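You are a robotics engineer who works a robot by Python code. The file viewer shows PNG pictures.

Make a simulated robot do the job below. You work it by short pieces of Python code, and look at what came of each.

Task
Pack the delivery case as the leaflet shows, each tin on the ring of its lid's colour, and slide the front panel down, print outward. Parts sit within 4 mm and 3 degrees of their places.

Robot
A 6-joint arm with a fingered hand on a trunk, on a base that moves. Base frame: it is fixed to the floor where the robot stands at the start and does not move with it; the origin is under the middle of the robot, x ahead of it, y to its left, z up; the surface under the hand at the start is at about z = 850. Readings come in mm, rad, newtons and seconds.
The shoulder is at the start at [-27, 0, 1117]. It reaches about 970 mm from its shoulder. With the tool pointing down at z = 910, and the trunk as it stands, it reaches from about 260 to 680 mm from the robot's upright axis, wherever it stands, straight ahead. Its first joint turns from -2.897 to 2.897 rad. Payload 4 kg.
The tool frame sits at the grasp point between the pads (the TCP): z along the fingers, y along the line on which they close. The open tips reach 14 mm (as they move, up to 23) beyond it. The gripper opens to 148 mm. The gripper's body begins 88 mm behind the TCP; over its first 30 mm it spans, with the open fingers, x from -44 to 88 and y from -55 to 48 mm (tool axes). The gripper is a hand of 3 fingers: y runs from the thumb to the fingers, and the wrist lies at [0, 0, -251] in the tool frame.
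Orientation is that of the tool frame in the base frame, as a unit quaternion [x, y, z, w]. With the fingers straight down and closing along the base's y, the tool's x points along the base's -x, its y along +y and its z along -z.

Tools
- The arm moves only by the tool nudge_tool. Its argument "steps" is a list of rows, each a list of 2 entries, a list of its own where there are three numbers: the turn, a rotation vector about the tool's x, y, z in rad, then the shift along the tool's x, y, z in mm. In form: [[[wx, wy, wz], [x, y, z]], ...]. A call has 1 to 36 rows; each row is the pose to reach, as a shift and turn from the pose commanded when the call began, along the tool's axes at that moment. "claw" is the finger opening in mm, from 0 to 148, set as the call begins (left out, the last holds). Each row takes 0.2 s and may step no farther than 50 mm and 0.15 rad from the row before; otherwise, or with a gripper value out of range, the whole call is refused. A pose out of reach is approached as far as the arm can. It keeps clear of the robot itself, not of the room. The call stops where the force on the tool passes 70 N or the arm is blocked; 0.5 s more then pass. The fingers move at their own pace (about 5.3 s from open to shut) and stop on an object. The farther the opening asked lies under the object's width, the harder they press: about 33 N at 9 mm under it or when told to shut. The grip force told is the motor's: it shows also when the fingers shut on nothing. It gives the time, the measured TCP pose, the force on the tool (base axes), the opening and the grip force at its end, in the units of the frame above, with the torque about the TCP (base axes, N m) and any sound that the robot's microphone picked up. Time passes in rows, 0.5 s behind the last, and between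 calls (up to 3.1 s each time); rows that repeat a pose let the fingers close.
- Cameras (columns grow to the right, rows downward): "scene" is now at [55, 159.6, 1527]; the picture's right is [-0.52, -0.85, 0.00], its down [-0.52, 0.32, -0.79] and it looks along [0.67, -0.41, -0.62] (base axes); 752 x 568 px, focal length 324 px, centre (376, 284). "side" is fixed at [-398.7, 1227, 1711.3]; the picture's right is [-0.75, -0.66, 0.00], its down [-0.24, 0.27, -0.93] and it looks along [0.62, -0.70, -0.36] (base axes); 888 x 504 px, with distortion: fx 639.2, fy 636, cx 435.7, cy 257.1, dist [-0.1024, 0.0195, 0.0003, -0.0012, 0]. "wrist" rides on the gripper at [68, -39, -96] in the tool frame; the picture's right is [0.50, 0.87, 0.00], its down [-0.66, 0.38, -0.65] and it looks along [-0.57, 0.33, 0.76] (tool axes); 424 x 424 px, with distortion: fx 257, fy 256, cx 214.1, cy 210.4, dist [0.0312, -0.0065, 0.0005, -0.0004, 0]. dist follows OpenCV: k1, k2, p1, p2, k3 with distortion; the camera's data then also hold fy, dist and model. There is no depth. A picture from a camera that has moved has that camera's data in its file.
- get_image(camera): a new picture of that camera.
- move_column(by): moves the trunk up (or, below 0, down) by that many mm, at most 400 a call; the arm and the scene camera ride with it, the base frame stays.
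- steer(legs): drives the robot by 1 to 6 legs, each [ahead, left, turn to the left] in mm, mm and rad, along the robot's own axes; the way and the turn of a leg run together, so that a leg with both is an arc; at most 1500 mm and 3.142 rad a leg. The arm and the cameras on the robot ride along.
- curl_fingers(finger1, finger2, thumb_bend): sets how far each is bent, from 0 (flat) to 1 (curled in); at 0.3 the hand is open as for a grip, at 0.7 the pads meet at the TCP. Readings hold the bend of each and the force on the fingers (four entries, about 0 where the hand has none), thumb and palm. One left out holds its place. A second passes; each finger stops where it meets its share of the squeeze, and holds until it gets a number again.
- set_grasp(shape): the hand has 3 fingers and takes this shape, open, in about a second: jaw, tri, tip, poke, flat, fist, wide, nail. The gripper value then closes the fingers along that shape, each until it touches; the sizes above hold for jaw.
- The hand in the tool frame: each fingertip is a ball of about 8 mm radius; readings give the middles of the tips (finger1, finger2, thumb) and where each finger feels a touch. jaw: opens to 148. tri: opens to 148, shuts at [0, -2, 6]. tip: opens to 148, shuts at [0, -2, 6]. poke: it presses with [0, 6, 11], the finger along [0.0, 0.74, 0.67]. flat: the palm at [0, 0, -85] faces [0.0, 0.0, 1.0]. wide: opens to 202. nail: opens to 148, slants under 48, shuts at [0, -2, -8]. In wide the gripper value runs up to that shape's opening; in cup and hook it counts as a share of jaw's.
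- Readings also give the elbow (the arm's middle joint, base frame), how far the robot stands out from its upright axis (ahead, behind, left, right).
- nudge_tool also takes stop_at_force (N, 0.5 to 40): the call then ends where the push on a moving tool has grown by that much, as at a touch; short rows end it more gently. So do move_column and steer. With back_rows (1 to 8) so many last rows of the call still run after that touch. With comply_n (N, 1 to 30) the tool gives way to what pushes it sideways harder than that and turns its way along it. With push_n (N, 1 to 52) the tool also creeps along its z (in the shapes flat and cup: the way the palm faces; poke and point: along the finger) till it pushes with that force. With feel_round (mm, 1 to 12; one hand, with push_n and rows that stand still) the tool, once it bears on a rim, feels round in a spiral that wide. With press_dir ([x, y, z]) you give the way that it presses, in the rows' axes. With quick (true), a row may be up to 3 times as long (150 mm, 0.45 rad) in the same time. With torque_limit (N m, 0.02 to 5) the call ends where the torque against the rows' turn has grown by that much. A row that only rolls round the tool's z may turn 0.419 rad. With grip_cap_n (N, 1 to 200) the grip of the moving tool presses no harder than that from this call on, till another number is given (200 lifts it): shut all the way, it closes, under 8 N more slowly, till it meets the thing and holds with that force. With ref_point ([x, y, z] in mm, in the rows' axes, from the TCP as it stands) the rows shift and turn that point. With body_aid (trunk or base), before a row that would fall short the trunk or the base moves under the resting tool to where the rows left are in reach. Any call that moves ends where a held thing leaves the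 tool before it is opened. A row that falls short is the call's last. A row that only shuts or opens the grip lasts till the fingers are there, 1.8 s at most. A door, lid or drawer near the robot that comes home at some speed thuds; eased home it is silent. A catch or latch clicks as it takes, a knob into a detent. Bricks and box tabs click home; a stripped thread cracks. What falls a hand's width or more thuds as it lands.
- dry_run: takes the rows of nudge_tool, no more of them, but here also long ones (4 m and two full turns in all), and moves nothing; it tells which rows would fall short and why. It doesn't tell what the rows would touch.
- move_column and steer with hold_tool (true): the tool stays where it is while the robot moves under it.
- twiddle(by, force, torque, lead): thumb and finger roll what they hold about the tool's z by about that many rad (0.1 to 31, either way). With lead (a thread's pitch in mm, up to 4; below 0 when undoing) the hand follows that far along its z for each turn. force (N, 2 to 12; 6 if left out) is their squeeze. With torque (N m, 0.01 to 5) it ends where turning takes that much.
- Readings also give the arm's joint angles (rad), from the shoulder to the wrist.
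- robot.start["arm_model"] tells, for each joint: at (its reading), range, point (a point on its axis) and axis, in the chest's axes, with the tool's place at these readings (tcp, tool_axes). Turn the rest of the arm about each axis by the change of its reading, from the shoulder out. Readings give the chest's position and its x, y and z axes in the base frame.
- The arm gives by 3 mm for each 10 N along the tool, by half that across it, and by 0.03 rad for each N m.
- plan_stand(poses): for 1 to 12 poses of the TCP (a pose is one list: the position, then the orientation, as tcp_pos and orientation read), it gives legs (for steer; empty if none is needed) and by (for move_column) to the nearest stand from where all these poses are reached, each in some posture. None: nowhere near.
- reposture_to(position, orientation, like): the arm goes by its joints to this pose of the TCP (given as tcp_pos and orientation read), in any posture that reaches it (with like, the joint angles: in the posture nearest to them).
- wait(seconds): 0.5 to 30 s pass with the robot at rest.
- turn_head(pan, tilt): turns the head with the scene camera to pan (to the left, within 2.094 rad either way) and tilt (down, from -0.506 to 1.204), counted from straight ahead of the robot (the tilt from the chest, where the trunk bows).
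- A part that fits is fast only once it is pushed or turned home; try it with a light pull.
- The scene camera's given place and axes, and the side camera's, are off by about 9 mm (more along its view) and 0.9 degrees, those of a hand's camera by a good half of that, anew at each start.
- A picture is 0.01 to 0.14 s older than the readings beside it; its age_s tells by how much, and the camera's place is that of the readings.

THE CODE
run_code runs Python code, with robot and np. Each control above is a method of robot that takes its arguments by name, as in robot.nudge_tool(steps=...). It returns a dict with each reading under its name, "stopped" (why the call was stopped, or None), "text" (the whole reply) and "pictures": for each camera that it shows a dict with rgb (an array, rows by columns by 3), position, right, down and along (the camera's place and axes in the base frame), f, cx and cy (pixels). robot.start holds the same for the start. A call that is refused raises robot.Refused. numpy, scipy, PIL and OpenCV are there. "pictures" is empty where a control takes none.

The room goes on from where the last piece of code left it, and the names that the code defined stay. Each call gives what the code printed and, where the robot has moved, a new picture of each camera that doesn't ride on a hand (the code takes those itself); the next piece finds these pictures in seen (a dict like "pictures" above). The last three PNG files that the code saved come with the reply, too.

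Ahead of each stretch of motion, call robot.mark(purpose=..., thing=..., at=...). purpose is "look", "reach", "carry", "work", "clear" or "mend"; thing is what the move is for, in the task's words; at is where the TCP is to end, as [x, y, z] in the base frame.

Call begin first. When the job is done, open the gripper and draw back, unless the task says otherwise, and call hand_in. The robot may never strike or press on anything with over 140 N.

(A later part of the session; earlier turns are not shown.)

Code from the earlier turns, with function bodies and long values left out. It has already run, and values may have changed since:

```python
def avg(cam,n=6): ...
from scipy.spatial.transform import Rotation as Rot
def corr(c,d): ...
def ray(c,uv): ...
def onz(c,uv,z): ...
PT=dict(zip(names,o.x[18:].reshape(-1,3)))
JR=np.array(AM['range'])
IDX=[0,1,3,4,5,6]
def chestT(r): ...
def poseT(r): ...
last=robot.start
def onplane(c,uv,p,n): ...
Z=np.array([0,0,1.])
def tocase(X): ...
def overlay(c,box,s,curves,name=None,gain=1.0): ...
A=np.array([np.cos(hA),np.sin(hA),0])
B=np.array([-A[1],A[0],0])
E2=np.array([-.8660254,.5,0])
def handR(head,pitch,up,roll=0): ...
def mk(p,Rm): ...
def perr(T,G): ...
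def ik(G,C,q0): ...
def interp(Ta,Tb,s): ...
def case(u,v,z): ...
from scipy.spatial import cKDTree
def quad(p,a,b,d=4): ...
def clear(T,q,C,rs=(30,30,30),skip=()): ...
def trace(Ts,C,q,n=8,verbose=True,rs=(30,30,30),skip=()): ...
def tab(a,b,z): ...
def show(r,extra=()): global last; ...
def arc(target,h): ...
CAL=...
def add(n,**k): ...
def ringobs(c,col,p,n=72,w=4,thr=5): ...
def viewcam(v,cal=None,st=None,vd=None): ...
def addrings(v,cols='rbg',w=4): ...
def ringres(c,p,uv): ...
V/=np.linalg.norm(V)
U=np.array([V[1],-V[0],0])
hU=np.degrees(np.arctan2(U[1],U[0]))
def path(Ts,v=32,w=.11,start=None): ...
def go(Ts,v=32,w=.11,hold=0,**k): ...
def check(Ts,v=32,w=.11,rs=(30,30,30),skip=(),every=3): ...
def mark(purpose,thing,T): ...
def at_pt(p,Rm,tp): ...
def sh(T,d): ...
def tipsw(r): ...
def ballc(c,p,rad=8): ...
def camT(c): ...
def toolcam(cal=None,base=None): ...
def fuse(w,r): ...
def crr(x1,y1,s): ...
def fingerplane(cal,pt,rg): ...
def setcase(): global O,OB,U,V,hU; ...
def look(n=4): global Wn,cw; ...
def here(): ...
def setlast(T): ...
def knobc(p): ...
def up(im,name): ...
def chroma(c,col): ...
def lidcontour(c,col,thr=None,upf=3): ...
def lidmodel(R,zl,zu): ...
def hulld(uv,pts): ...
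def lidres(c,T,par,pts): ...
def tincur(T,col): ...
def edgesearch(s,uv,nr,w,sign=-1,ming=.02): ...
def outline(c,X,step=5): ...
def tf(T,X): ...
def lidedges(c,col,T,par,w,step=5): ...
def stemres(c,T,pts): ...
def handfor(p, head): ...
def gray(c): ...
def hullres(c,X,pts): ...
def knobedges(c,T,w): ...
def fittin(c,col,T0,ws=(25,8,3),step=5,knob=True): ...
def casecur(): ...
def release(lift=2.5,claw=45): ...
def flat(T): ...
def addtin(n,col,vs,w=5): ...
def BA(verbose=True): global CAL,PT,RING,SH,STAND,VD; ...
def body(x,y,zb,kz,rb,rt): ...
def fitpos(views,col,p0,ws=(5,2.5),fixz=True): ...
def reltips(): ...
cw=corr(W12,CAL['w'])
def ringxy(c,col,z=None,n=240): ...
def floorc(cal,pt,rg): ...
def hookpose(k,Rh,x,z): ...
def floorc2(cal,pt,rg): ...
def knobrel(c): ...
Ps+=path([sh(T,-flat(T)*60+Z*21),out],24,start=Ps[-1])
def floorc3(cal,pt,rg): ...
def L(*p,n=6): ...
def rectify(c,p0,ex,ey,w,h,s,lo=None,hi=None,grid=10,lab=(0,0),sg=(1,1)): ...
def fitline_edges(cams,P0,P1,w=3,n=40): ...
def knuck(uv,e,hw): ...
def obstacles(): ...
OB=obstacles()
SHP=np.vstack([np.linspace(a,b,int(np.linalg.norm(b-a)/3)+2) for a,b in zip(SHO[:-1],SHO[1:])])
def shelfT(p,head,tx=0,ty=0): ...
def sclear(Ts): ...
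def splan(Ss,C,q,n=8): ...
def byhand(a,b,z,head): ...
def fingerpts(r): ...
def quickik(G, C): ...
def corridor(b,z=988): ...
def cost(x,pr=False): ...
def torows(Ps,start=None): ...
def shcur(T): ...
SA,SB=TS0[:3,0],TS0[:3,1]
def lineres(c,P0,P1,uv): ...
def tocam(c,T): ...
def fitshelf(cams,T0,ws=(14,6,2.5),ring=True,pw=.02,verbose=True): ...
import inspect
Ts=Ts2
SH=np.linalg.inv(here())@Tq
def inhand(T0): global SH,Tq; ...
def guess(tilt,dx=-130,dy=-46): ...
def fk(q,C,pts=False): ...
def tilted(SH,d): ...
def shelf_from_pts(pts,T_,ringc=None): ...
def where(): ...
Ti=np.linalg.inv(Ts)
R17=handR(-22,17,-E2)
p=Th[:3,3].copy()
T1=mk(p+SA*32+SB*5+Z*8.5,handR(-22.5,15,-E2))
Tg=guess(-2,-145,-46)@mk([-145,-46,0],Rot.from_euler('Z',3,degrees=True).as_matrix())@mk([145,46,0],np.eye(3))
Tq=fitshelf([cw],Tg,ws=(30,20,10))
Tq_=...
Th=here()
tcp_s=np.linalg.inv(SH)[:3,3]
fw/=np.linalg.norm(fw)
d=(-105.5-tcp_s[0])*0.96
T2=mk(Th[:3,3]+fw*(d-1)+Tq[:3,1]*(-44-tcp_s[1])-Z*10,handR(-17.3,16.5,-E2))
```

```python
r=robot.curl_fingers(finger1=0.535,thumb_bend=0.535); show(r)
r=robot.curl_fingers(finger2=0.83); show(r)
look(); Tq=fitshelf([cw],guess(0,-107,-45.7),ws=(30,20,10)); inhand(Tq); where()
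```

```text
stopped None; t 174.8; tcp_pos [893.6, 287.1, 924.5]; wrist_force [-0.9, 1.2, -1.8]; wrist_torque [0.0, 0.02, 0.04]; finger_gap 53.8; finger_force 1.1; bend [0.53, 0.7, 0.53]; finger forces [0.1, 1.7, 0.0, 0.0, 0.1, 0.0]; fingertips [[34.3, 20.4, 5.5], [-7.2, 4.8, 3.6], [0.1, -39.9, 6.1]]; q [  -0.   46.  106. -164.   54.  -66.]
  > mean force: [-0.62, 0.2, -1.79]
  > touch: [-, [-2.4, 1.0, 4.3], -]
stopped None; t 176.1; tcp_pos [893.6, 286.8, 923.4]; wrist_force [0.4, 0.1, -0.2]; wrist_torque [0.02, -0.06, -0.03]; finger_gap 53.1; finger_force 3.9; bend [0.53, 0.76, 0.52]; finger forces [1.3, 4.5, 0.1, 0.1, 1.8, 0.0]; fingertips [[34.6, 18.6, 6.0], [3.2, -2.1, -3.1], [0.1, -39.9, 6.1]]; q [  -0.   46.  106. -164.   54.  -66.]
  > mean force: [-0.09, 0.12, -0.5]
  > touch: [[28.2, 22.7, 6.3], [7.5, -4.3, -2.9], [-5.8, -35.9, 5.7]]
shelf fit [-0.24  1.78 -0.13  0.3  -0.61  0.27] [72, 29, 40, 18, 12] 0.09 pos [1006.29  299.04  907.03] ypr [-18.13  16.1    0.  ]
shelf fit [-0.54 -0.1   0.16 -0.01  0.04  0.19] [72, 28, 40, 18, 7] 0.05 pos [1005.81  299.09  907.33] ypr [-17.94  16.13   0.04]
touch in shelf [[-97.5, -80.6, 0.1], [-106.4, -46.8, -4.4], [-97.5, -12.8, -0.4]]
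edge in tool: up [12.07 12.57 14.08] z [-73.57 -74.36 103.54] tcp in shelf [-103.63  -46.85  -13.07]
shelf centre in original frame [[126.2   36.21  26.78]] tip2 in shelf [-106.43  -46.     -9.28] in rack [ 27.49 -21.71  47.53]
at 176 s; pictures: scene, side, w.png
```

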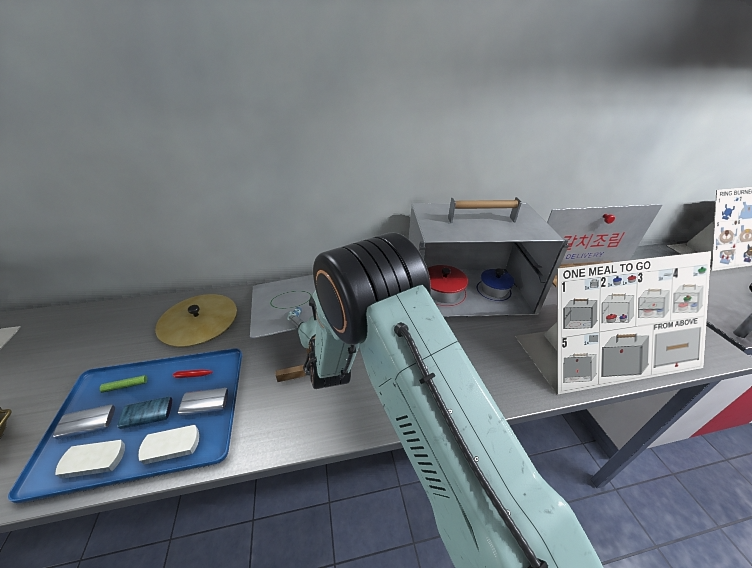

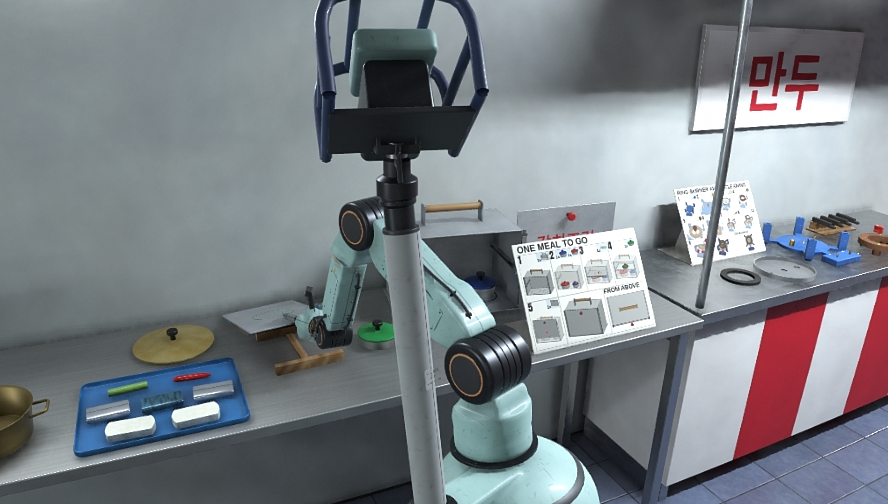

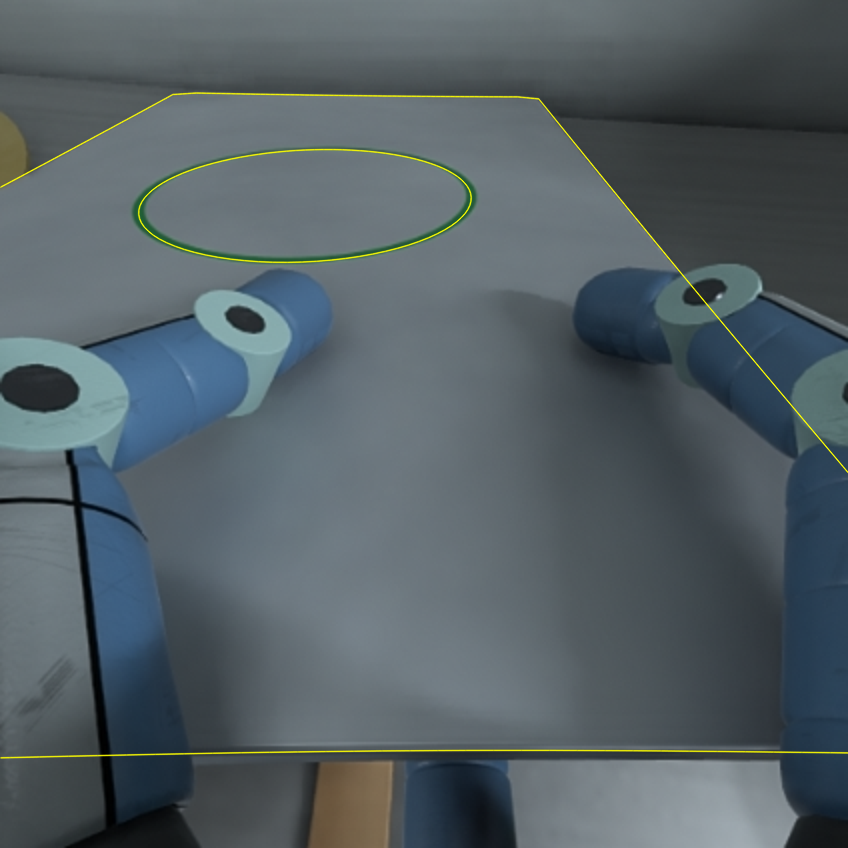

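```python
setlast(here()); Th=here(); p=Th[:3,3]
T1=mk(p-SA*16+Z*8,handR(-19,9,-E2));T2=mk(p-SA*70-SB*8+Z*32,handR(-24.8,-1.5,-E2))
check([T1,T2],v=12,w=.035,rs=(40,0,40),skip=('slat',))
mark('carry','shelf',T2)
r=go([T1,T2],v=12,w=.035)
look(); Tq=fitshelf([cw],here()@tilted(SH,-2),ws=(30,20,10)); inhand(Tq)
```

```text
1 [  -1.   47.  108. -164.   61.  -65.] err 0.0 min5 56 step 2  {'tab': 25}
2 [  -2.   48.  110. -162.   70.  -64.] err 0.0 min5 64 step 3  {'tab': 26}
3 [  -4.   49.  114. -157.   80.  -64.] err 0.0 min5 73 step 3  {'tab': 30}
4 [  -6.   49.  117. -154.   86.  -64.] err 0.0 min5 82 step 2  {'tab': 37}
12 every row is in reach
fingertips at the last pose, as now bent (base frame): [[817.0, 273.0, 975.0], [823.0, 307.0, 959.0], [845.0, 335.0, 976.0]]
stopped None; t 178.7; tcp_pos [826.1, 305.2, 955.0]; wrist_force [0.0, 0.8, -2.6]; wrist_torque [-0.03, 0.37, 0.03]; finger_gap 55.4; finger_force 5.5; bend [0.52, 0.75, 0.54]; finger forces [3.7, 7.3, 0.1, 0.0, 0.5, 0.0]; fingertips [[35.1, 21.2, 7.1], [0.5, -1.2, -1.3], [-0.7, -40.2, 6.0]]; q [  -5.   49.  117. -156.   86.  -63.]
  > touch: [[33.5, 26.7, -71.5], [4.9, -2.7, -0.6], [-8.0, -40.7, -72.2]]
  > joints allow a turn about the tool's z of: [4.014, -1.92]
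rows 12 err mm [-0.16 -3.07 -0.53] deg [0.11 0.64 1.07]
shelf fit [ 3.27 -0.7  -6.81 -0.99  2.12 -0.28] [67, 25, 32, 10, 14] 0.14 pos [942.62 305.7  959.48] ypr [-23.56   2.64  -0.84]
shelf fit [-0.06 -0.07 -0.   -0.01 -0.02  0.17] [68, 26, 32, 10, 13] 0.13 pos [942.54 305.66 959.48] ypr [-23.39   2.63  -0.84]
touch in shelf [[-178.6, -85.7, 0.9], [-107.0, -46.3, -4.3], [-178.7, -6.6, -0.3]]
edge in tool: up [14.84 13.6   3.33] z [-70.36 -71.03 106.49] tcp in shelf [-106.04  -46.16   -9.79]
at 179 s; pictures: scene, side, w.png
```

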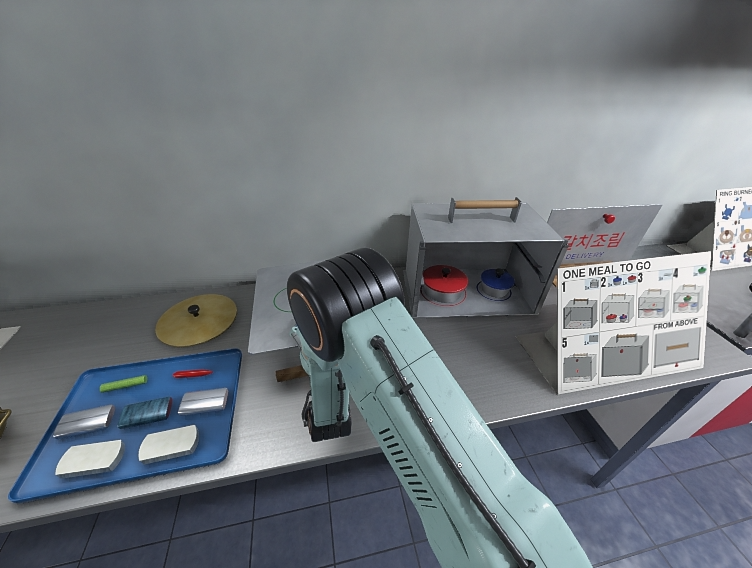

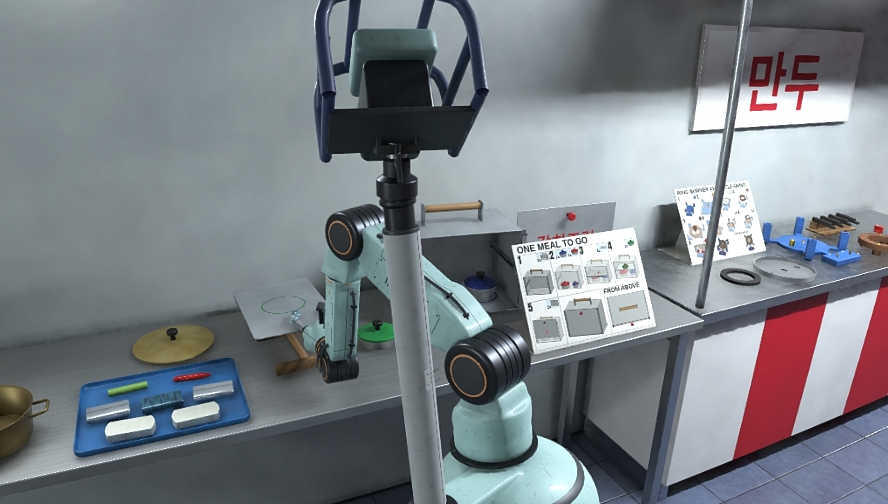

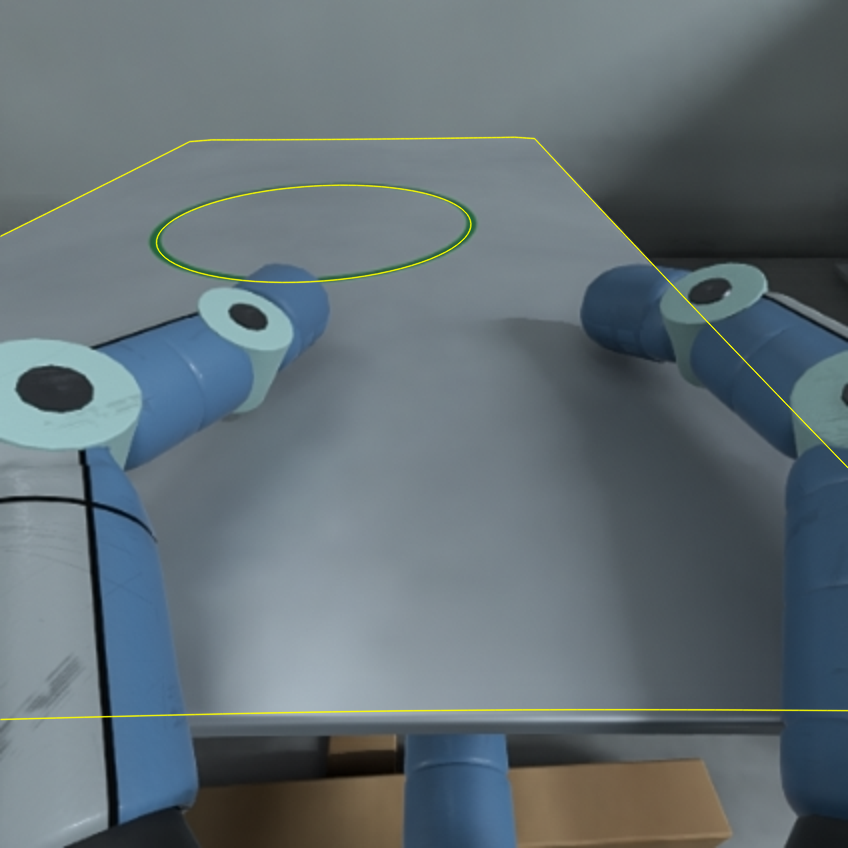

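```python
look(); inhand(Tq)
cs=corr(avg('scene',8),CAL['s']); cd=corr(avg('side',8),CAL['d'])
fitshelf([cs,cd],Tq,ws=(3,2.5)); fitshelf([cw,cs,cd],Tq,ws=(3,2.5))
cur=[np.linspace(PT['lBL'],PT['lTL'],10),np.linspace(PT['lTL'],PT['lTR'],10)]
overlay(cs,(380,180,640,410),5,cur+casecur(),'s.png',1.3);overlay(cd,(400,190,620,370),6,cur,'d.png',1.4)
print(SHP.shape,SHP[:,2].min(),[ (k,PT[k]@A,PT[k]@B,PT[k][2]) for k in ('lBL','lTL','lTR')])
overlay(cs,(380,180,640,410),5,[],'w.png',1.3);
```

```text
shelf fit [ 0.    0.01  0.   -0.   -0.01  0.01] [68, 26, 32, 9, 13] 0.11 pos [942.54 305.67 959.48] ypr [-23.38   2.62  -0.84]
touch in shelf [[-178.6, -85.7, 1.0], [-107.0, -46.3, -4.2], [-178.7, -6.6, -0.3]]
edge in tool: up [14.82 13.58  3.33] z [-70.34 -71.03 106.5 ] tcp in shelf [-106.06  -46.15   -9.78]
shelf fit [-2.16  0.08  0.79 -0.22  0.09 -0.22] [29, 17, 12, 39, 25, 60, 31, 8, 40, 24] 0.13 pos [940.63 306.6  960.37] ypr [-23.59   2.7   -1.07]
shelf fit [ 0.01 -0.   -0.03 -0.04 -0.   -0.04] [68, 26, 32, 9, 13, 28, 20, 13, 39, 22, 60, 30, 8, 40, 23] 0.17 pos [942.55 305.66 959.46] ypr [-23.42   2.62  -0.89]
(390, 3) 0.0 [('lBL', np.float64(379.1933555634238), np.float64(85.2824651054243), np.float64(855.0088607178412)), ('lTL', np.float64(529.4096397405244), np.float64(83.04358179380112), np.float64(1114.782338818805)), ('lTR', np.float64(524.328387433398), np.float64(-338.56219197602417), np.float64(1114.7716550617513))]
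at 179 s; pictures: s.png, d.png, w.png
```

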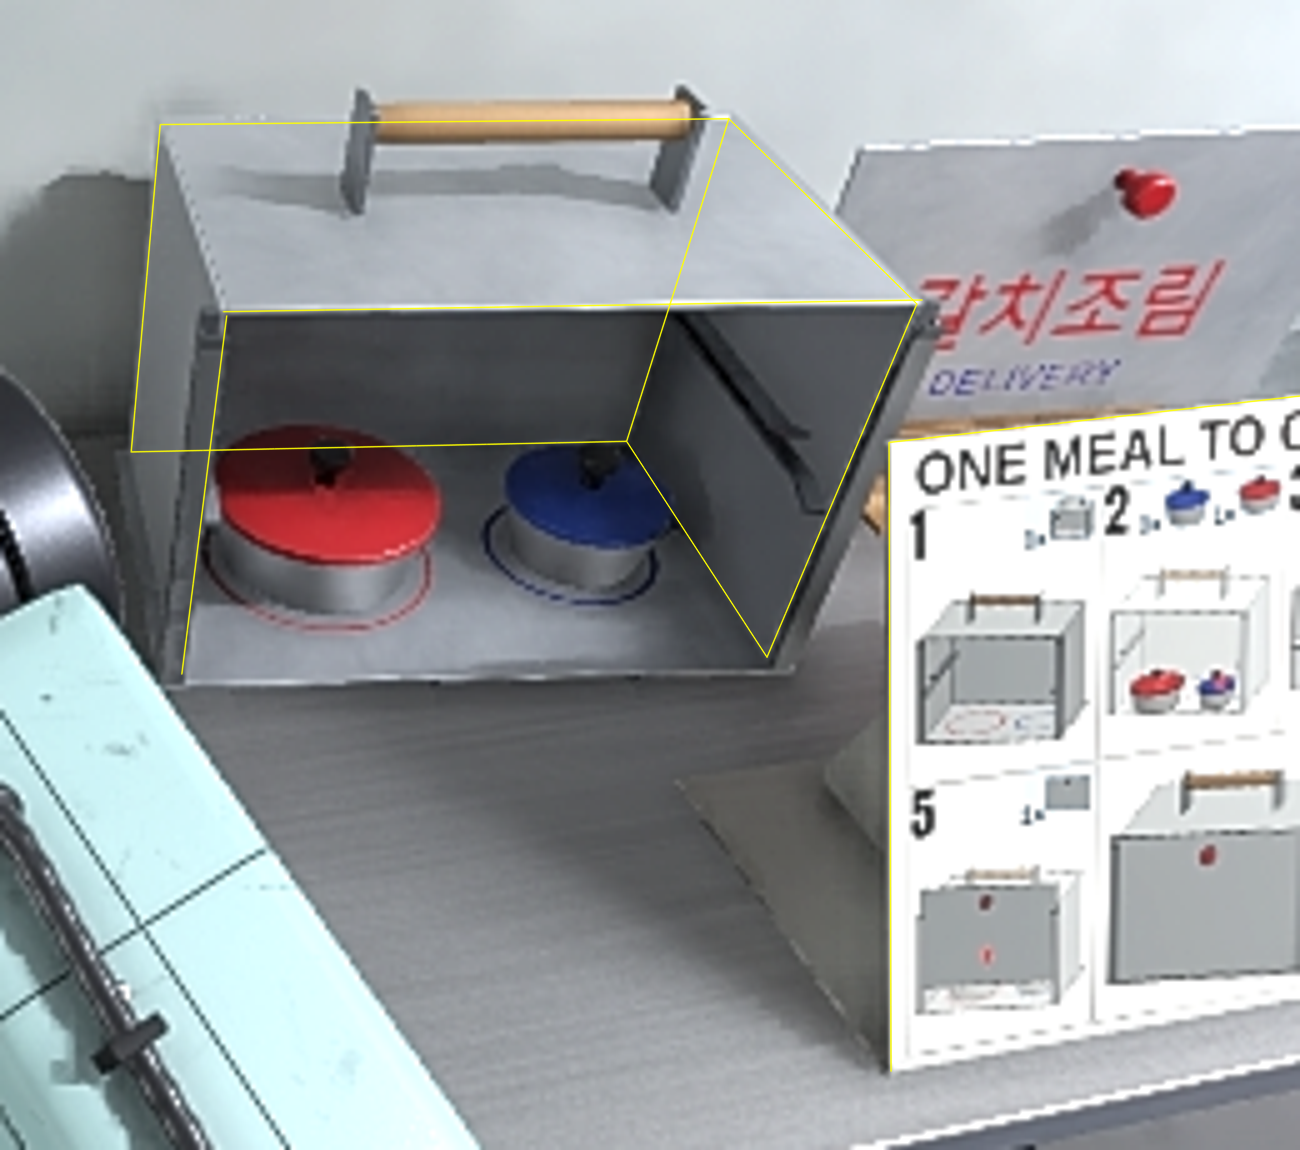

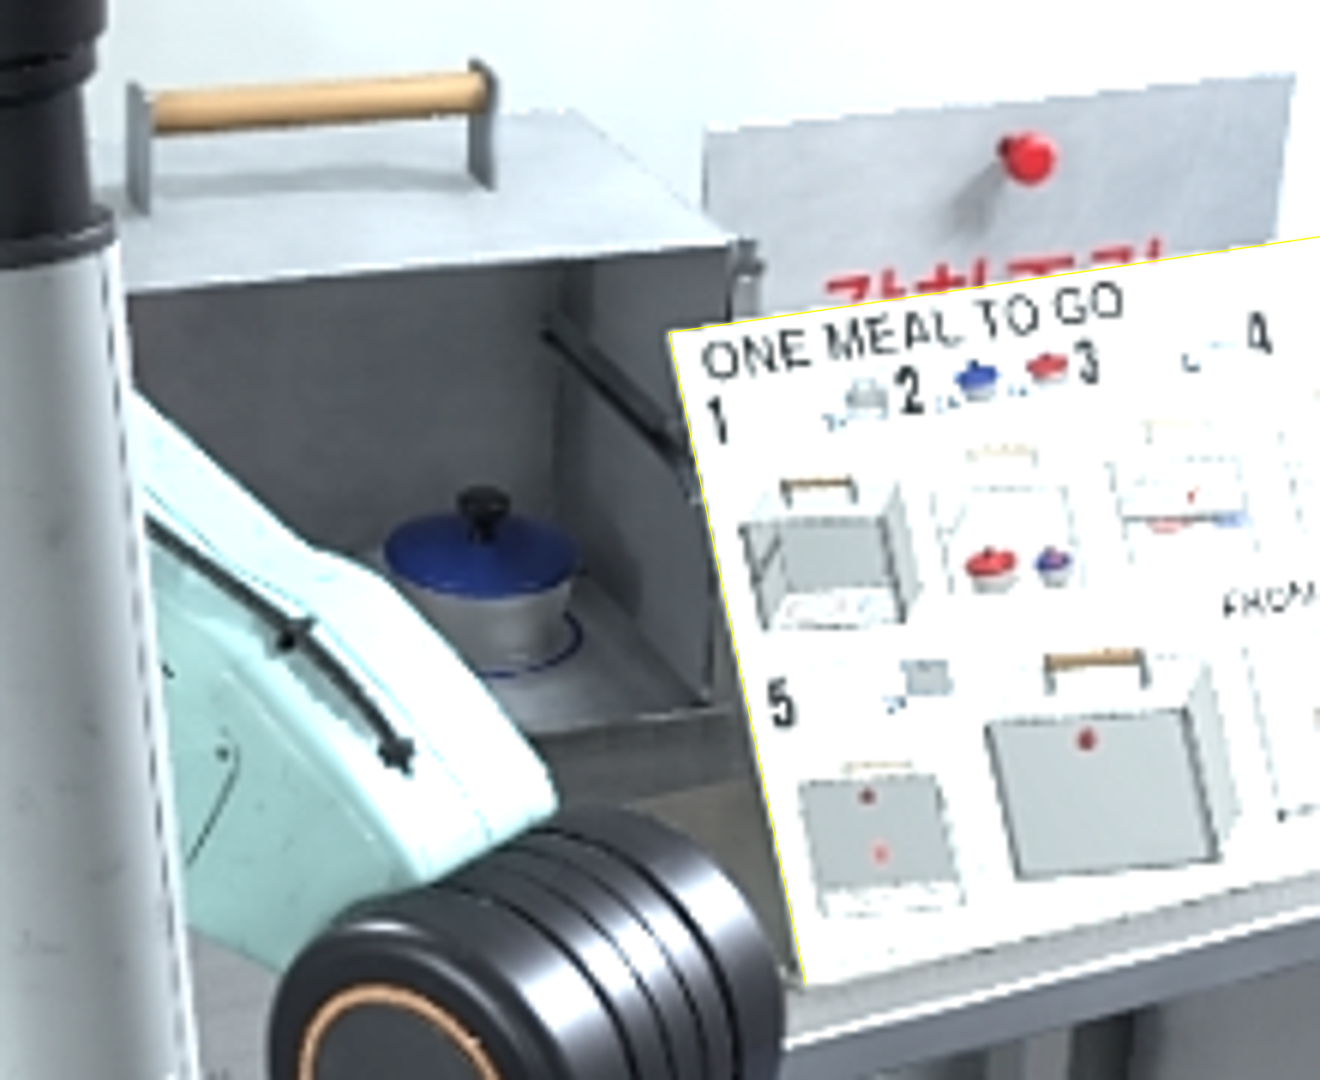

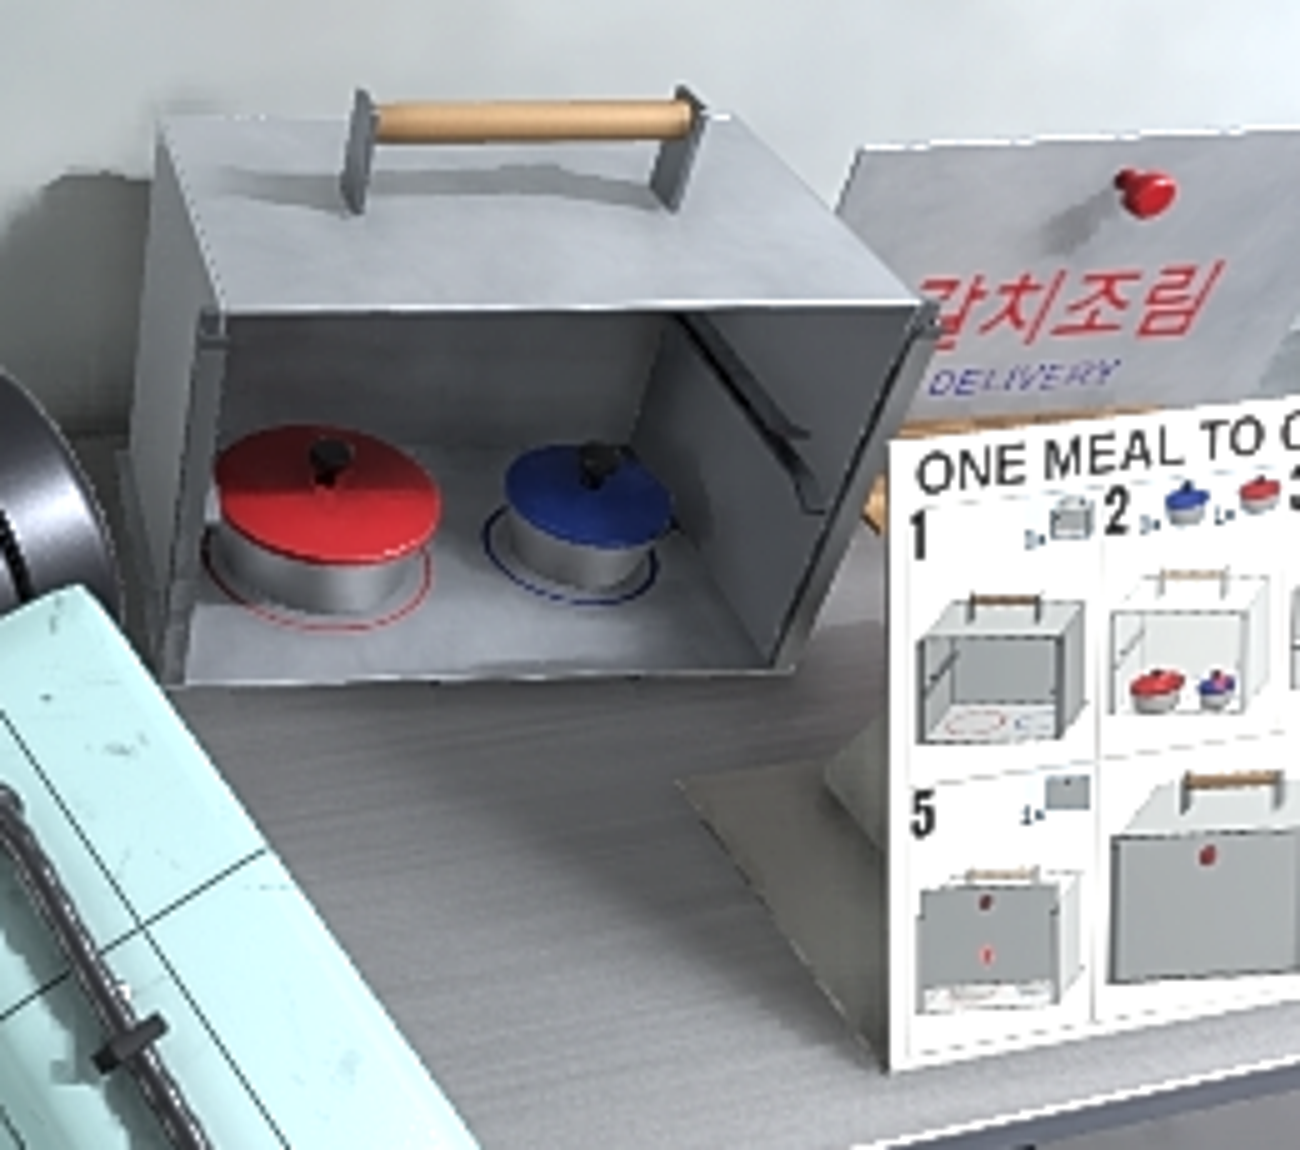

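```python
def ab(P): P=np.atleast_2d(P);return np.c_[P@A,P@B,P[:,2]]
px=lambda x,y:np.array([380+x/5,180+y/5])
print('base corner',ab(onz(cs,px(677,783),854)),'brace foot',ab(onz(cs,px(824,768),854)), ab(onz(cs,px(885,860),854)))
ft=onz(cs,px(824,768),854).ravel()
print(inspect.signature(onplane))
for p_ in (px(885,712),px(885,860)):
    d=ray(cs,p_).ravel();t=((ft-cs['position'])@B)/(d@B);print(ab(cs['position']+t*d))
overlay(cs,(500,290,580,400),10,[],'w.png',1.9);
```

```text
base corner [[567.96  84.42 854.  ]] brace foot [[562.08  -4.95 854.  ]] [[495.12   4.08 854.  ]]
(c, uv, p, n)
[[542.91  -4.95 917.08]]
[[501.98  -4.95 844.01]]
at 179 s; pictures: w.png
```

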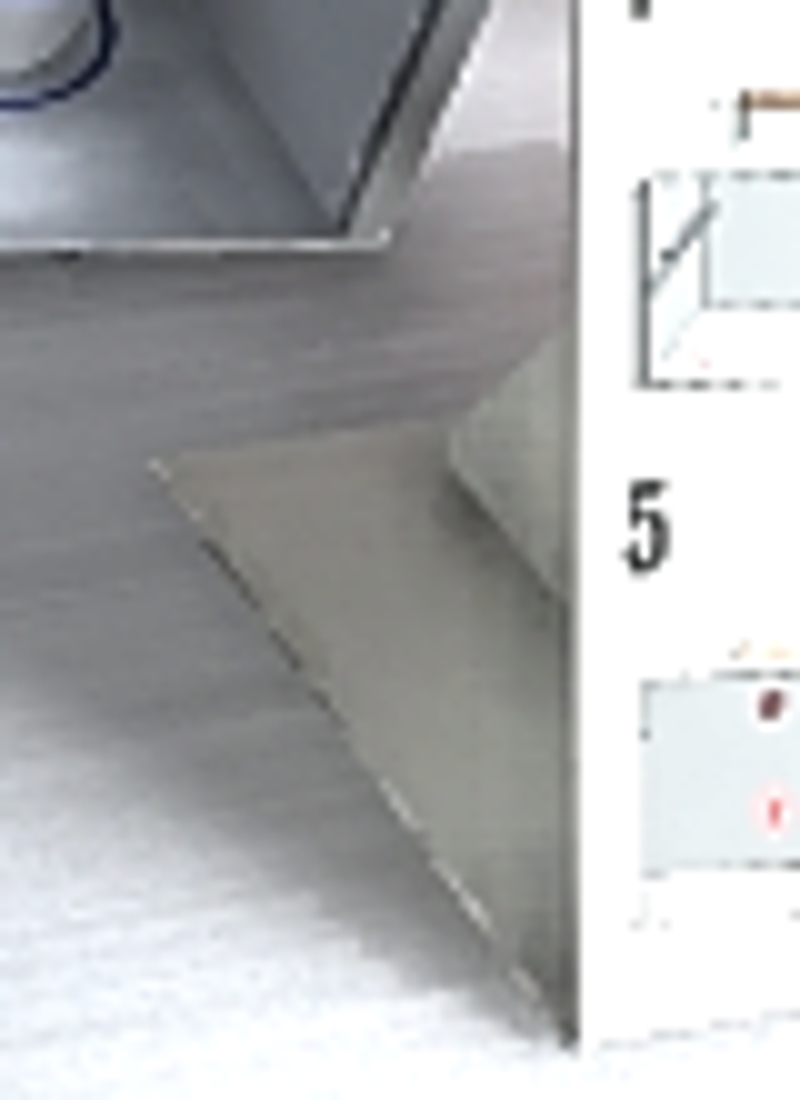

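```python
def tricloud(P0,P1,P2,st=2):
    n=int(max(np.linalg.norm(P1-P0),np.linalg.norm(P2-P0))/st);g=np.array([(i,j) for i in range(n+1) for j in range(n+1-i)])/n
    return P0+g[:,:1]*(P1-P0)+g[:,1:]*(P2-P0)
BF=1.0
def setfin(BF): OB['fin']=cKDTree(tricloud(tab(382,BF,854),tab(563,BF,854),tab(502,BF,1062)))
setfin(BF)
def rail(prof,s): return np.vstack([quad(case(a[0],s*179.7,a[1]),case(b[0],0,b[1])-case(a[0],0,a[1]),-s*12*V,1) for a,b in zip(prof[:-1],prof[1:])])
for s,n in((1,'L'),(-1,'R')):
    OB['low'+n]=cKDTree(rail([(2,973),(22,980.5),(227,980.5)],s));OB['up'+n]=cKDTree(rail([(40,995.5),(58,986.5),(227,986.5)],s))
    OB['wall'+n]=cKDTree(np.vstack([quad(case(-8,s*179.7,900),130*U,205*Z,1),quad(case(-8,s*179.7,900),s*14*V,205*Z,1)]))
lipx=np.linspace(-158,158,100)
SH3=np.vstack([SHP,SHP-[0,0,3]]+[np.c_[lipx,np.full(100,y),np.full(100,-12)] for y in(-110.5,110.5)])
def sclear(Ts_,keys=('wallL','wallR','leaf','fin','lowL','lowR','upL','upR','g')):
    P_=tf(Ts_,SH3);return {k:round(float(OB[k].query(P_)[0].min()),1) for k in keys}
def SC(u,v,z,psi=0,roll=0,pit=0):
    R=(Rot.from_euler('Z',hU-90+psi,degrees=True)*Rot.from_euler('X',roll,degrees=True)*Rot.from_euler('Y',pit,degrees=True)).as_matrix()
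    return mk(case(u,v,z)-R@[177.5,110.5,0],R)
CORN=np.array([[177.5,110.5,0],[-177.5,110.5,0],[177.5,-110.5,0],[-177.5,-110.5,0]])
def corners(S_): return tocase(tf(S_,CORN)).round(1).tolist()
def along(S_,d): return sh(S_,S_[:3,0]*d)
def scheck(Ss,v=22,w=.07,every=2,lim=30):
    HS=np.linalg.inv(SH);Ps=path([s@HS for s in Ss],v,w);q=np.array(last['joint angles']);C=chestT(last);D={}
    for i,T in enumerate(Ps):
        q,e=ik(T,C,q);d=clear(T,q,C,(40,0,40),skip=('wallL','wallR','lowL','lowR','upL','upR'));d.update({'S'+k:v_ for k,v_ in sclear(T@SH).items()})
        for k,v_ in d.items(): D[k]=min(D.get(k,999),v_)
        if i%every==every-1 or i==len(Ps)-1:
            print(i,np.degrees(q[IDX]).round(0),'LIMIT' if ((q<JR[:,0]-1e-6)|(q>JR[:,1]+1e-6)).any() else '',tocase(tf(T@SH,CORN[:1]))[0].round(0),{k:v_ for k,v_ in D.items() if v_<lim});D={}
    return Ps
E0=SC(4,-172,991,0.3,13,11)
print(corners(E0),sclear(E0))
hz=E0[:3,0]*[1,1,0]
for d in (30,60,100,150): 
    S_=sh(E0,-hz*d);print(d,corners(S_),sclear(S_))
```

```text
[[4.0, -172.0, 991.0], [-13.1, 176.4, 1057.0], [-211.3, -173.1, 941.3], [-228.4, 175.3, 1007.3]] {'wallL': 9.6, 'wallR': 7.6, 'leaf': 5.9, 'fin': 2.3, 'lowL': 68.9, 'lowR': 14.5, 'upL': 68.3, 'upR': 36.2, 'g': 141.6}
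30 [[2.6, -142.6, 991.0], [-14.5, 205.8, 1057.0], [-212.8, -143.7, 941.3], [-229.8, 204.7, 1007.3]] {'wallL': 2.5, 'wallR': 37.1, 'leaf': 8.6, 'fin': 31.6, 'lowL': 63.7, 'lowR': 30.4, 'upL': 64.6, 'upR': 49.0, 'g': 126.4}
60 [[1.1, -113.1, 991.0], [-15.9, 235.3, 1057.0], [-214.2, -114.2, 941.3], [-231.3, 234.1, 1007.3]] {'wallL': 2.6, 'wallR': 66.6, 'leaf': 11.4, 'fin': 61.0, 'lowL': 58.6, 'lowR': 57.7, 'upL': 61.3, 'upR': 72.1, 'g': 116.5}
100 [[-0.8, -73.9, 991.0], [-17.9, 274.5, 1057.0], [-216.1, -75.0, 941.3], [-233.2, 273.4, 1007.3]] {'wallL': 2.5, 'wallR': 105.9, 'leaf': 36.7, 'fin': 100.3, 'lowL': 51.8, 'lowR': 96.1, 'upL': 57.3, 'upR': 107.6, 'g': 112.2}
150 [[-3.2, -24.8, 991.0], [-20.3, 323.6, 1057.0], [-218.5, -25.9, 941.3], [-235.6, 322.5, 1007.3]] {'wallL': 2.6, 'wallR': 155.0, 'leaf': 82.0, 'fin': 149.3, 'lowL': 43.2, 'lowR': 144.7, 'upL': 53.4, 'upR': 153.2, 'g': 120.1}
at 179 s; pictures: none, as the robot has not moved
```

```python
setlast(here())
def SH_(a,b,z,head,roll=0,pit=0):
    R=(Rot.from_euler('Z',head,degrees=True)*Rot.from_euler('X',roll,degrees=True)*Rot.from_euler('Y',pit,degrees=True)).as_matrix()
    return mk(tab(a,b,z)-R@[-106,-46,0],R)
E0=SC(-1,-170,989,-0.7,15.5,13.5)
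hz=E0[:3,0]*[1,1,0];hz/=np.linalg.norm(hz)
EP=sh(E0,-hz*115-U*4)
print(ab(tf(EP,np.array([[-106,-46,0]]))),ab(here()[:3,3]))
E1=SC(22,-170.5,990,-1,10.5,12.5);E2=SC(27,-176.3,988.5,-.8,5,.3);E3=SC(48,-177,987,-.8,1.5,0);E4=SC(70,-177.3,985.5,-.6,0,0);E5=SC(92,-177.5,985,-.4,0,0)
W=[SH_(545,612,990,-42,0,2),SH_(470,580,1005,-75,3,4),SH_(468,505,1008,-104,9,9),EP]
Ps=scheck(W,v=24,w=.075)
print(robot.dry_run(steps=torows(Ps)[:36])['text'])
sv=dict(last);setlast(EP@np.linalg.inv(SH));q_,_=ik(poseT(last),chestT(last),np.radians([-4,56,0,89,-71,95,-86]));last['joint angles']=q_.tolist()
scheck([sh(E0,-hz*12),E0,E1,E2,E3,E4,E5],v=8,w=.03,every=2,lim=20);last=sv
```

```text
[[ 534.11  402.45 1010.95]] [[622.23 623.92 955.24]]
Traceback (most recent call last):
  File "code127", line 11, in <module>
    Ps=scheck(W,v=24,w=.075)
  File "code126", line 24, in scheck
    q,e=ik(T,C,q);d=clear(T,q,C,(40,0,40),skip=('wallL','wallR','lowL','lowR','upL','upR'));d.update({'S'+k:v_ for k,v_ in sclear(T@SH).items()})
                    ~~~~~^^^^^^^^^^^^^^^^^^^^^^^^^^^^^^^^^^^^^^^^^^^^^^^^^^^^^^^^^^^^^^^^^^
  File "code11", line 31, in clear
    S=handsph(rs);P_=S[:,:3]@T[:3,:3].T+T[:3,3];r=S[:,3]
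  File "code11", line 25, in handsph
    for a,z in fingerpts(r): S.append(np.r_[e*a+[0,0,z],9])
                                            ~~~^~~~~~~~
ValueError: operands could not be broadcast together with shapes (4,4) (3,)
at 179 s; pictures: none, as the robot has not moved
```

```python
KK=[E0,E1,E2,E3,E4,E5];KP=EP;KW=W
E1=np.array([.866,.5,0]);E2=np.array([-.866,.5,0])
import types
def used():
    u=set()
    def rec(c):
        u.update(c.co_names)
        for k in c.co_consts:
            if isinstance(k,types.CodeType): rec(k)
    for f in list(globals().values()):
        if isinstance(f,types.FunctionType) and f.__code__.co_filename.startswith('code'): rec(f.__code__)
    return sorted(n for n in u if n in globals() and not isinstance(globals()[n],(types.FunctionType,types.ModuleType,type)))
print(used())
Ps=scheck(KW,v=24,w=.075)
print(robot.dry_run(steps=torows(Ps)[:36])['text'])
def from_pose(S_,qg,Ss,**k):
    global last
    sv=dict(last);last=dict(last);setlast(S_@np.linalg.inv(SH));q_,_=ik(poseT(last),chestT(last),np.radians(qg));last['joint angles']=q_.tolist()
    try: scheck(Ss,**k)
    finally: last=sv
from_pose(KP,[-4,56,0,89,-71,95,-86],[sh(KK[0],-hz*12)]+KK,v=8,w=.03,every=2,lim=20)
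```

```text
['A', 'B', 'C0', 'CAL', 'CORN', 'Cs', 'E1', 'E2', 'EDG', 'ET', 'EXTRA', 'HEAD', 'HOOK', 'HS', 'IDX', 'INH', 'JA', 'JP', 'JR', 'LID', 'MOUNT', 'O', 'OB', 'OBS', 'PT', 'RING', 'ROBS', 'SH', 'SH3', 'SHP', 'STAND', 'STEM', 'S_a', 'S_z', 'T', 'TOBS', 'TOOL0', 'Tq', 'Ts', 'Tt', 'U', 'V', 'VD', 'VIEW', 'W0', 'Wn', 'Z', 'ZF', 'at', 'c_', 'cen', 'ct', 'cw', 'hU', 'k', 'last', 'names', 'robot', 'x']
1 [  -9.   47.  120. -148.   87.  -64.]  [124. 633. 958.] {'slat': 20}
3 [ -15.   45.  122. -134.   90.  -64.]  [113. 583. 973.] {}
5 [ -19.   45.  122. -121.   91.  -65.]  [104. 530. 982.] {}
7 [ -23.   44.  121. -109.   92.  -67.]  [ 92. 475. 988.] {}
9 [-26.  44. 118. -99.  93. -69.]  [ 76. 420. 992.] {}
11 [-27.  44. 115. -90.  94. -71.]  [ 60. 363. 993.] {}
13 [-26.  45. 111. -83.  95. -73.]  [ 47. 305. 993.] {}
15 [-24.  45. 107. -77.  96. -74.]  [ 34. 244. 992.] {'SwallL': 13.9}
17 [-21.  45. 103. -72.  97. -75.]  [ 17. 184. 990.] {'SwallL': 0.5, 'SlowL': 10.2, 'SupL': 28.4}
19 [-18.  45. 100. -68.  98. -75.]  [ -4. 124. 989.] {'SwallL': 0.2, 'SlowL': 7.8}
21 [-13.  46.  96. -65.  99. -75.]  [-20.  66. 989.] {}
23 [ -7.  48.  90. -64.  99. -77.]  [-20.   7. 990.] {}
25 [ -1.  50.  81. -63. 100. -80.]  [-12. -45. 989.] {'SwallL': 17.4}
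26 [ -0.  51.  79. -63. 100. -81.]  [-11. -55. 989.] {'SwallL': 11.9}
every row is in reach
fingertips at the last pose, as now bent (base frame): [[617.0, 156.0, 1007.0], [656.0, 143.0, 1001.0], [672.0, 118.0, 1027.0]]
1 [  1.  51.  80. -63.  99. -81.]  [-10. -64. 989.] {'SwallL': 11.2}
3 [  2.  50.  81. -64.  98. -80.]  [ -8. -79. 989.] {'SwallL': 10.2}
5 [  3.  49.  83. -65.  97. -80.]  [ -7. -95. 988.] {'SwallL': 9.4}
7 [  5.  49.  84. -66.  95. -80.]  [  -5. -111.  988.] {'SwallL': 8.7, 'Sleaf': 14.3}
9 [  6.  48.  86. -67.  94. -80.]  [  -4. -126.  988.] {'SwallL': 8.1, 'Sleaf': 12.6}
11 [  8.  48.  87. -68.  93. -79.]  [  -3. -142.  988.] {'SwallL': 7.9, 'Sleaf': 11.2}
13 [  9.  47.  88. -69.  92. -79.]  [  -2. -158.  989.] {'SwallL': 7.8, 'Sleaf': 10.1, 'Sfin': 18.0}
15 [ 11.  47.  88. -70.  91. -79.]  [   0. -170.  988.] {'SwallL': 12.4, 'SwallR': 10.4, 'Sleaf': 9.0, 'Sfin': 6.1, 'SlowR': 13.7}
17 [ 11.  49.  83. -70.  92. -85.]  [  16. -170.  989.] {'SwallL': 3.0, 'SwallR': 10.0, 'Sleaf': 12.1, 'Sfin': 6.5, 'SlowR': 9.0}
19 [ 11.  51.  79. -71.  94. -90.]  [  23. -171.  990.] {'SwallL': 2.2, 'SwallR': 8.6, 'Sleaf': 15.3, 'Sfin': 6.3, 'SlowR': 7.7, 'SupR': 18.1}
21 [ 11.  54.  77. -72.  97. -91.]  [  23. -174.  990.] {'SwallL': 1.4, 'SwallR': 6.0, 'Sleaf': 11.8, 'Sfin': 4.1, 'SlowR': 7.3, 'SupR': 17.7}
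23 [ 11.  59.  74. -74. 100. -90.]  [  23. -176.  990.] {'SwallL': 0.8, 'SwallR': 4.3, 'Sleaf': 10.0, 'Sfin': 2.3, 'SlowR': 6.3, 'SupL': 17.9, 'SupR': 18.1}
25 [ 11.  63.  71. -76. 102. -91.]  [  24. -176.  989.] {'g': 10, 'SwallL': 0.5, 'SwallR': 3.7, 'Sleaf': 9.4, 'Sfin': 1.1, 'SlowL': 9.2, 'SlowR': 5.1, 'SupL': 11.3, 'SupR': 16.9}
27 [ 12.  64.  68. -77. 103. -95.]  [  32. -177.  988.] {'g': 3, 'SwallL': 0.5, 'SwallR': 3.4, 'Sleaf': 9.4, 'Sfin': 1.1, 'SlowL': 3.7, 'SlowR': 4.3, 'SupL': 7.8, 'SupR': 10.4}
29 [  12.   66.   63.  -78.  103. -101.]  [  50. -177.  987.] {'g': 5, 'SwallL': 0.9, 'SwallR': 2.8, 'Sleaf': 16.2, 'Sfin': 1.3, 'SlowL': 2.5, 'SlowR': 2.5, 'SupL': 1.4, 'SupR': 3.5}
31 [  13.   68.   58.  -79.  104. -105.]  [  67. -177.  986.] {'g': 9, 'SwallL': 1.1, 'SwallR': 2.6, 'Sfin': 0.5, 'SlowL': 2.1, 'SlowR': 2.0, 'SupL': 0.6, 'SupR': 0.8}
33 [  13.   70.   52.  -80.  104. -109.]  [  83. -177.  985.] {'case': 12, 'g': 13, 'SwallL': 1.3, 'SwallR': 2.4, 'Sfin': 0.3, 'SlowL': 1.8, 'SlowR': 1.8, 'SupL': 1.2, 'SupR': 1.1}
35 [  13.   72.   48.  -81.  104. -111.]  [  92. -177.  985.] {'case': 4, 'g': 18, 'SwallL': 1.5, 'SwallR': 2.3, 'Sfin': 2.2, 'SlowL': 1.5, 'SlowR': 1.5, 'SupL': 1.4, 'SupR': 1.3}
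at 179 s; pictures: scene, side
```

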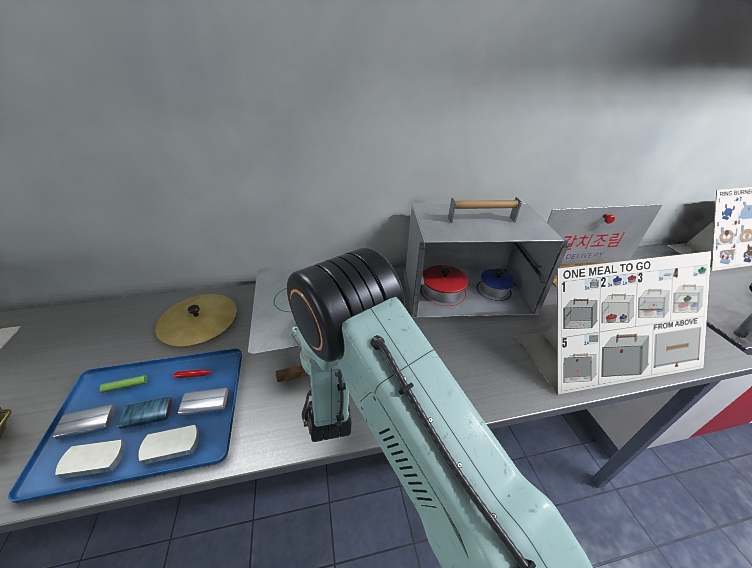

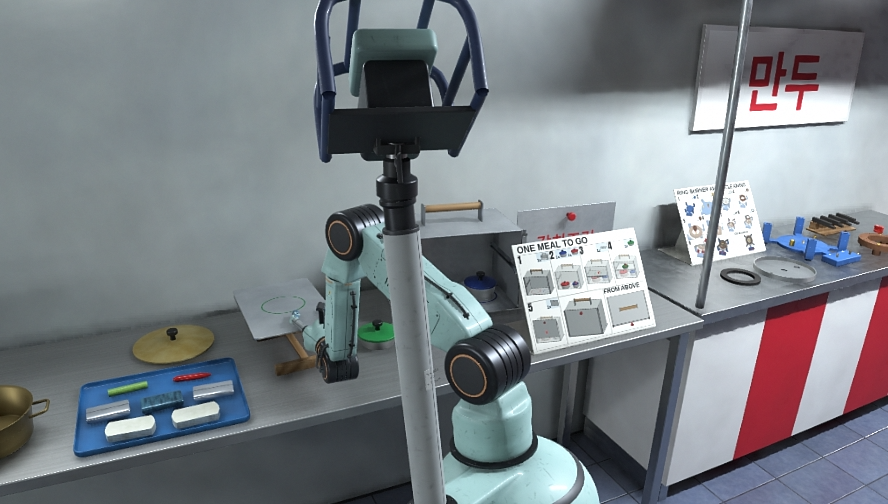

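```python
setlast(here())
KW=[SH_(530,615,990,-42,0,2),SH_(432,580,1005,-77,3,4),SH_(448,505,1008,-104,9,9),KP]
Ps=scheck(KW,v=22,w=.07)
mn=min(min(sclear(T_@SH).values()) for T_ in Ps[:-4]);print(mn,len(Ps))
dr=robot.dry_run(steps=torows(Ps))['text'];print(dr)
if mn>18 and dr.startswith('every'):
    mark('carry','shelf',KK[-1]@np.linalg.inv(SH))
    Tcmd=Ps[-1]
    r=robot.nudge_tool(steps=torows(Ps)); show(r)
    look(); SH0=SH.copy(); inhand(here()@SH); print(corners(Tq),corners(KP),sclear(Tq),perr(here(),Tcmd))
```

```text
1 [  -9.   47.  120. -148.   88.  -63.]  [121. 635. 958.] {'slat': 20}
3 [ -15.   45.  123. -134.   91.  -63.]  [104. 588. 972.] {}
5 [ -21.   45.  124. -121.   92.  -64.]  [ 90. 537. 981.] {}
7 [ -25.   44.  123. -109.   93.  -65.]  [ 73. 485. 987.] {}
9 [-28.  44. 122. -98.  94. -66.]  [ 52. 432. 990.] {}
11 [-30.  44. 119. -89.  95. -67.]  [ 31. 378. 993.] {}
13 [-30.  44. 116. -81.  96. -69.]  [ 14. 322. 993.] {}
15 [-28.  44. 113. -75.  97. -70.]  [  2. 264. 993.] {}
17 [-25.  44. 109. -71.  97. -71.]  [ -9. 206. 991.] {'SwallL': 12.2}
19 [-21.  44. 105. -67.  98. -72.]  [-21. 148. 990.] {'SwallL': 9.7, 'SlowL': 25.0}
21 [-17.  44. 102. -65.  98. -72.]  [-32.  95. 989.] {}
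23 [-12.  45.  97. -63.  98. -74.]  [-35.  45. 989.] {}
25 [ -6.  47.  90. -63.  99. -76.]  [-26.  -5. 990.] {}
27 [ -1.  50.  81. -63. 100. -80.]  [-14. -47. 989.] {'SwallL': 18.0}
28 [ -0.  51.  79. -63. 100. -81.]  [-11. -55. 989.] {'SwallL': 11.9}
9.7 29
every row is in reach
fingertips at the last pose, as now bent (base frame): [[617.0, 156.0, 1007.0], [656.0, 143.0, 1001.0], [672.0, 118.0, 1027.0]]
at 179 s; pictures: scene, side
```

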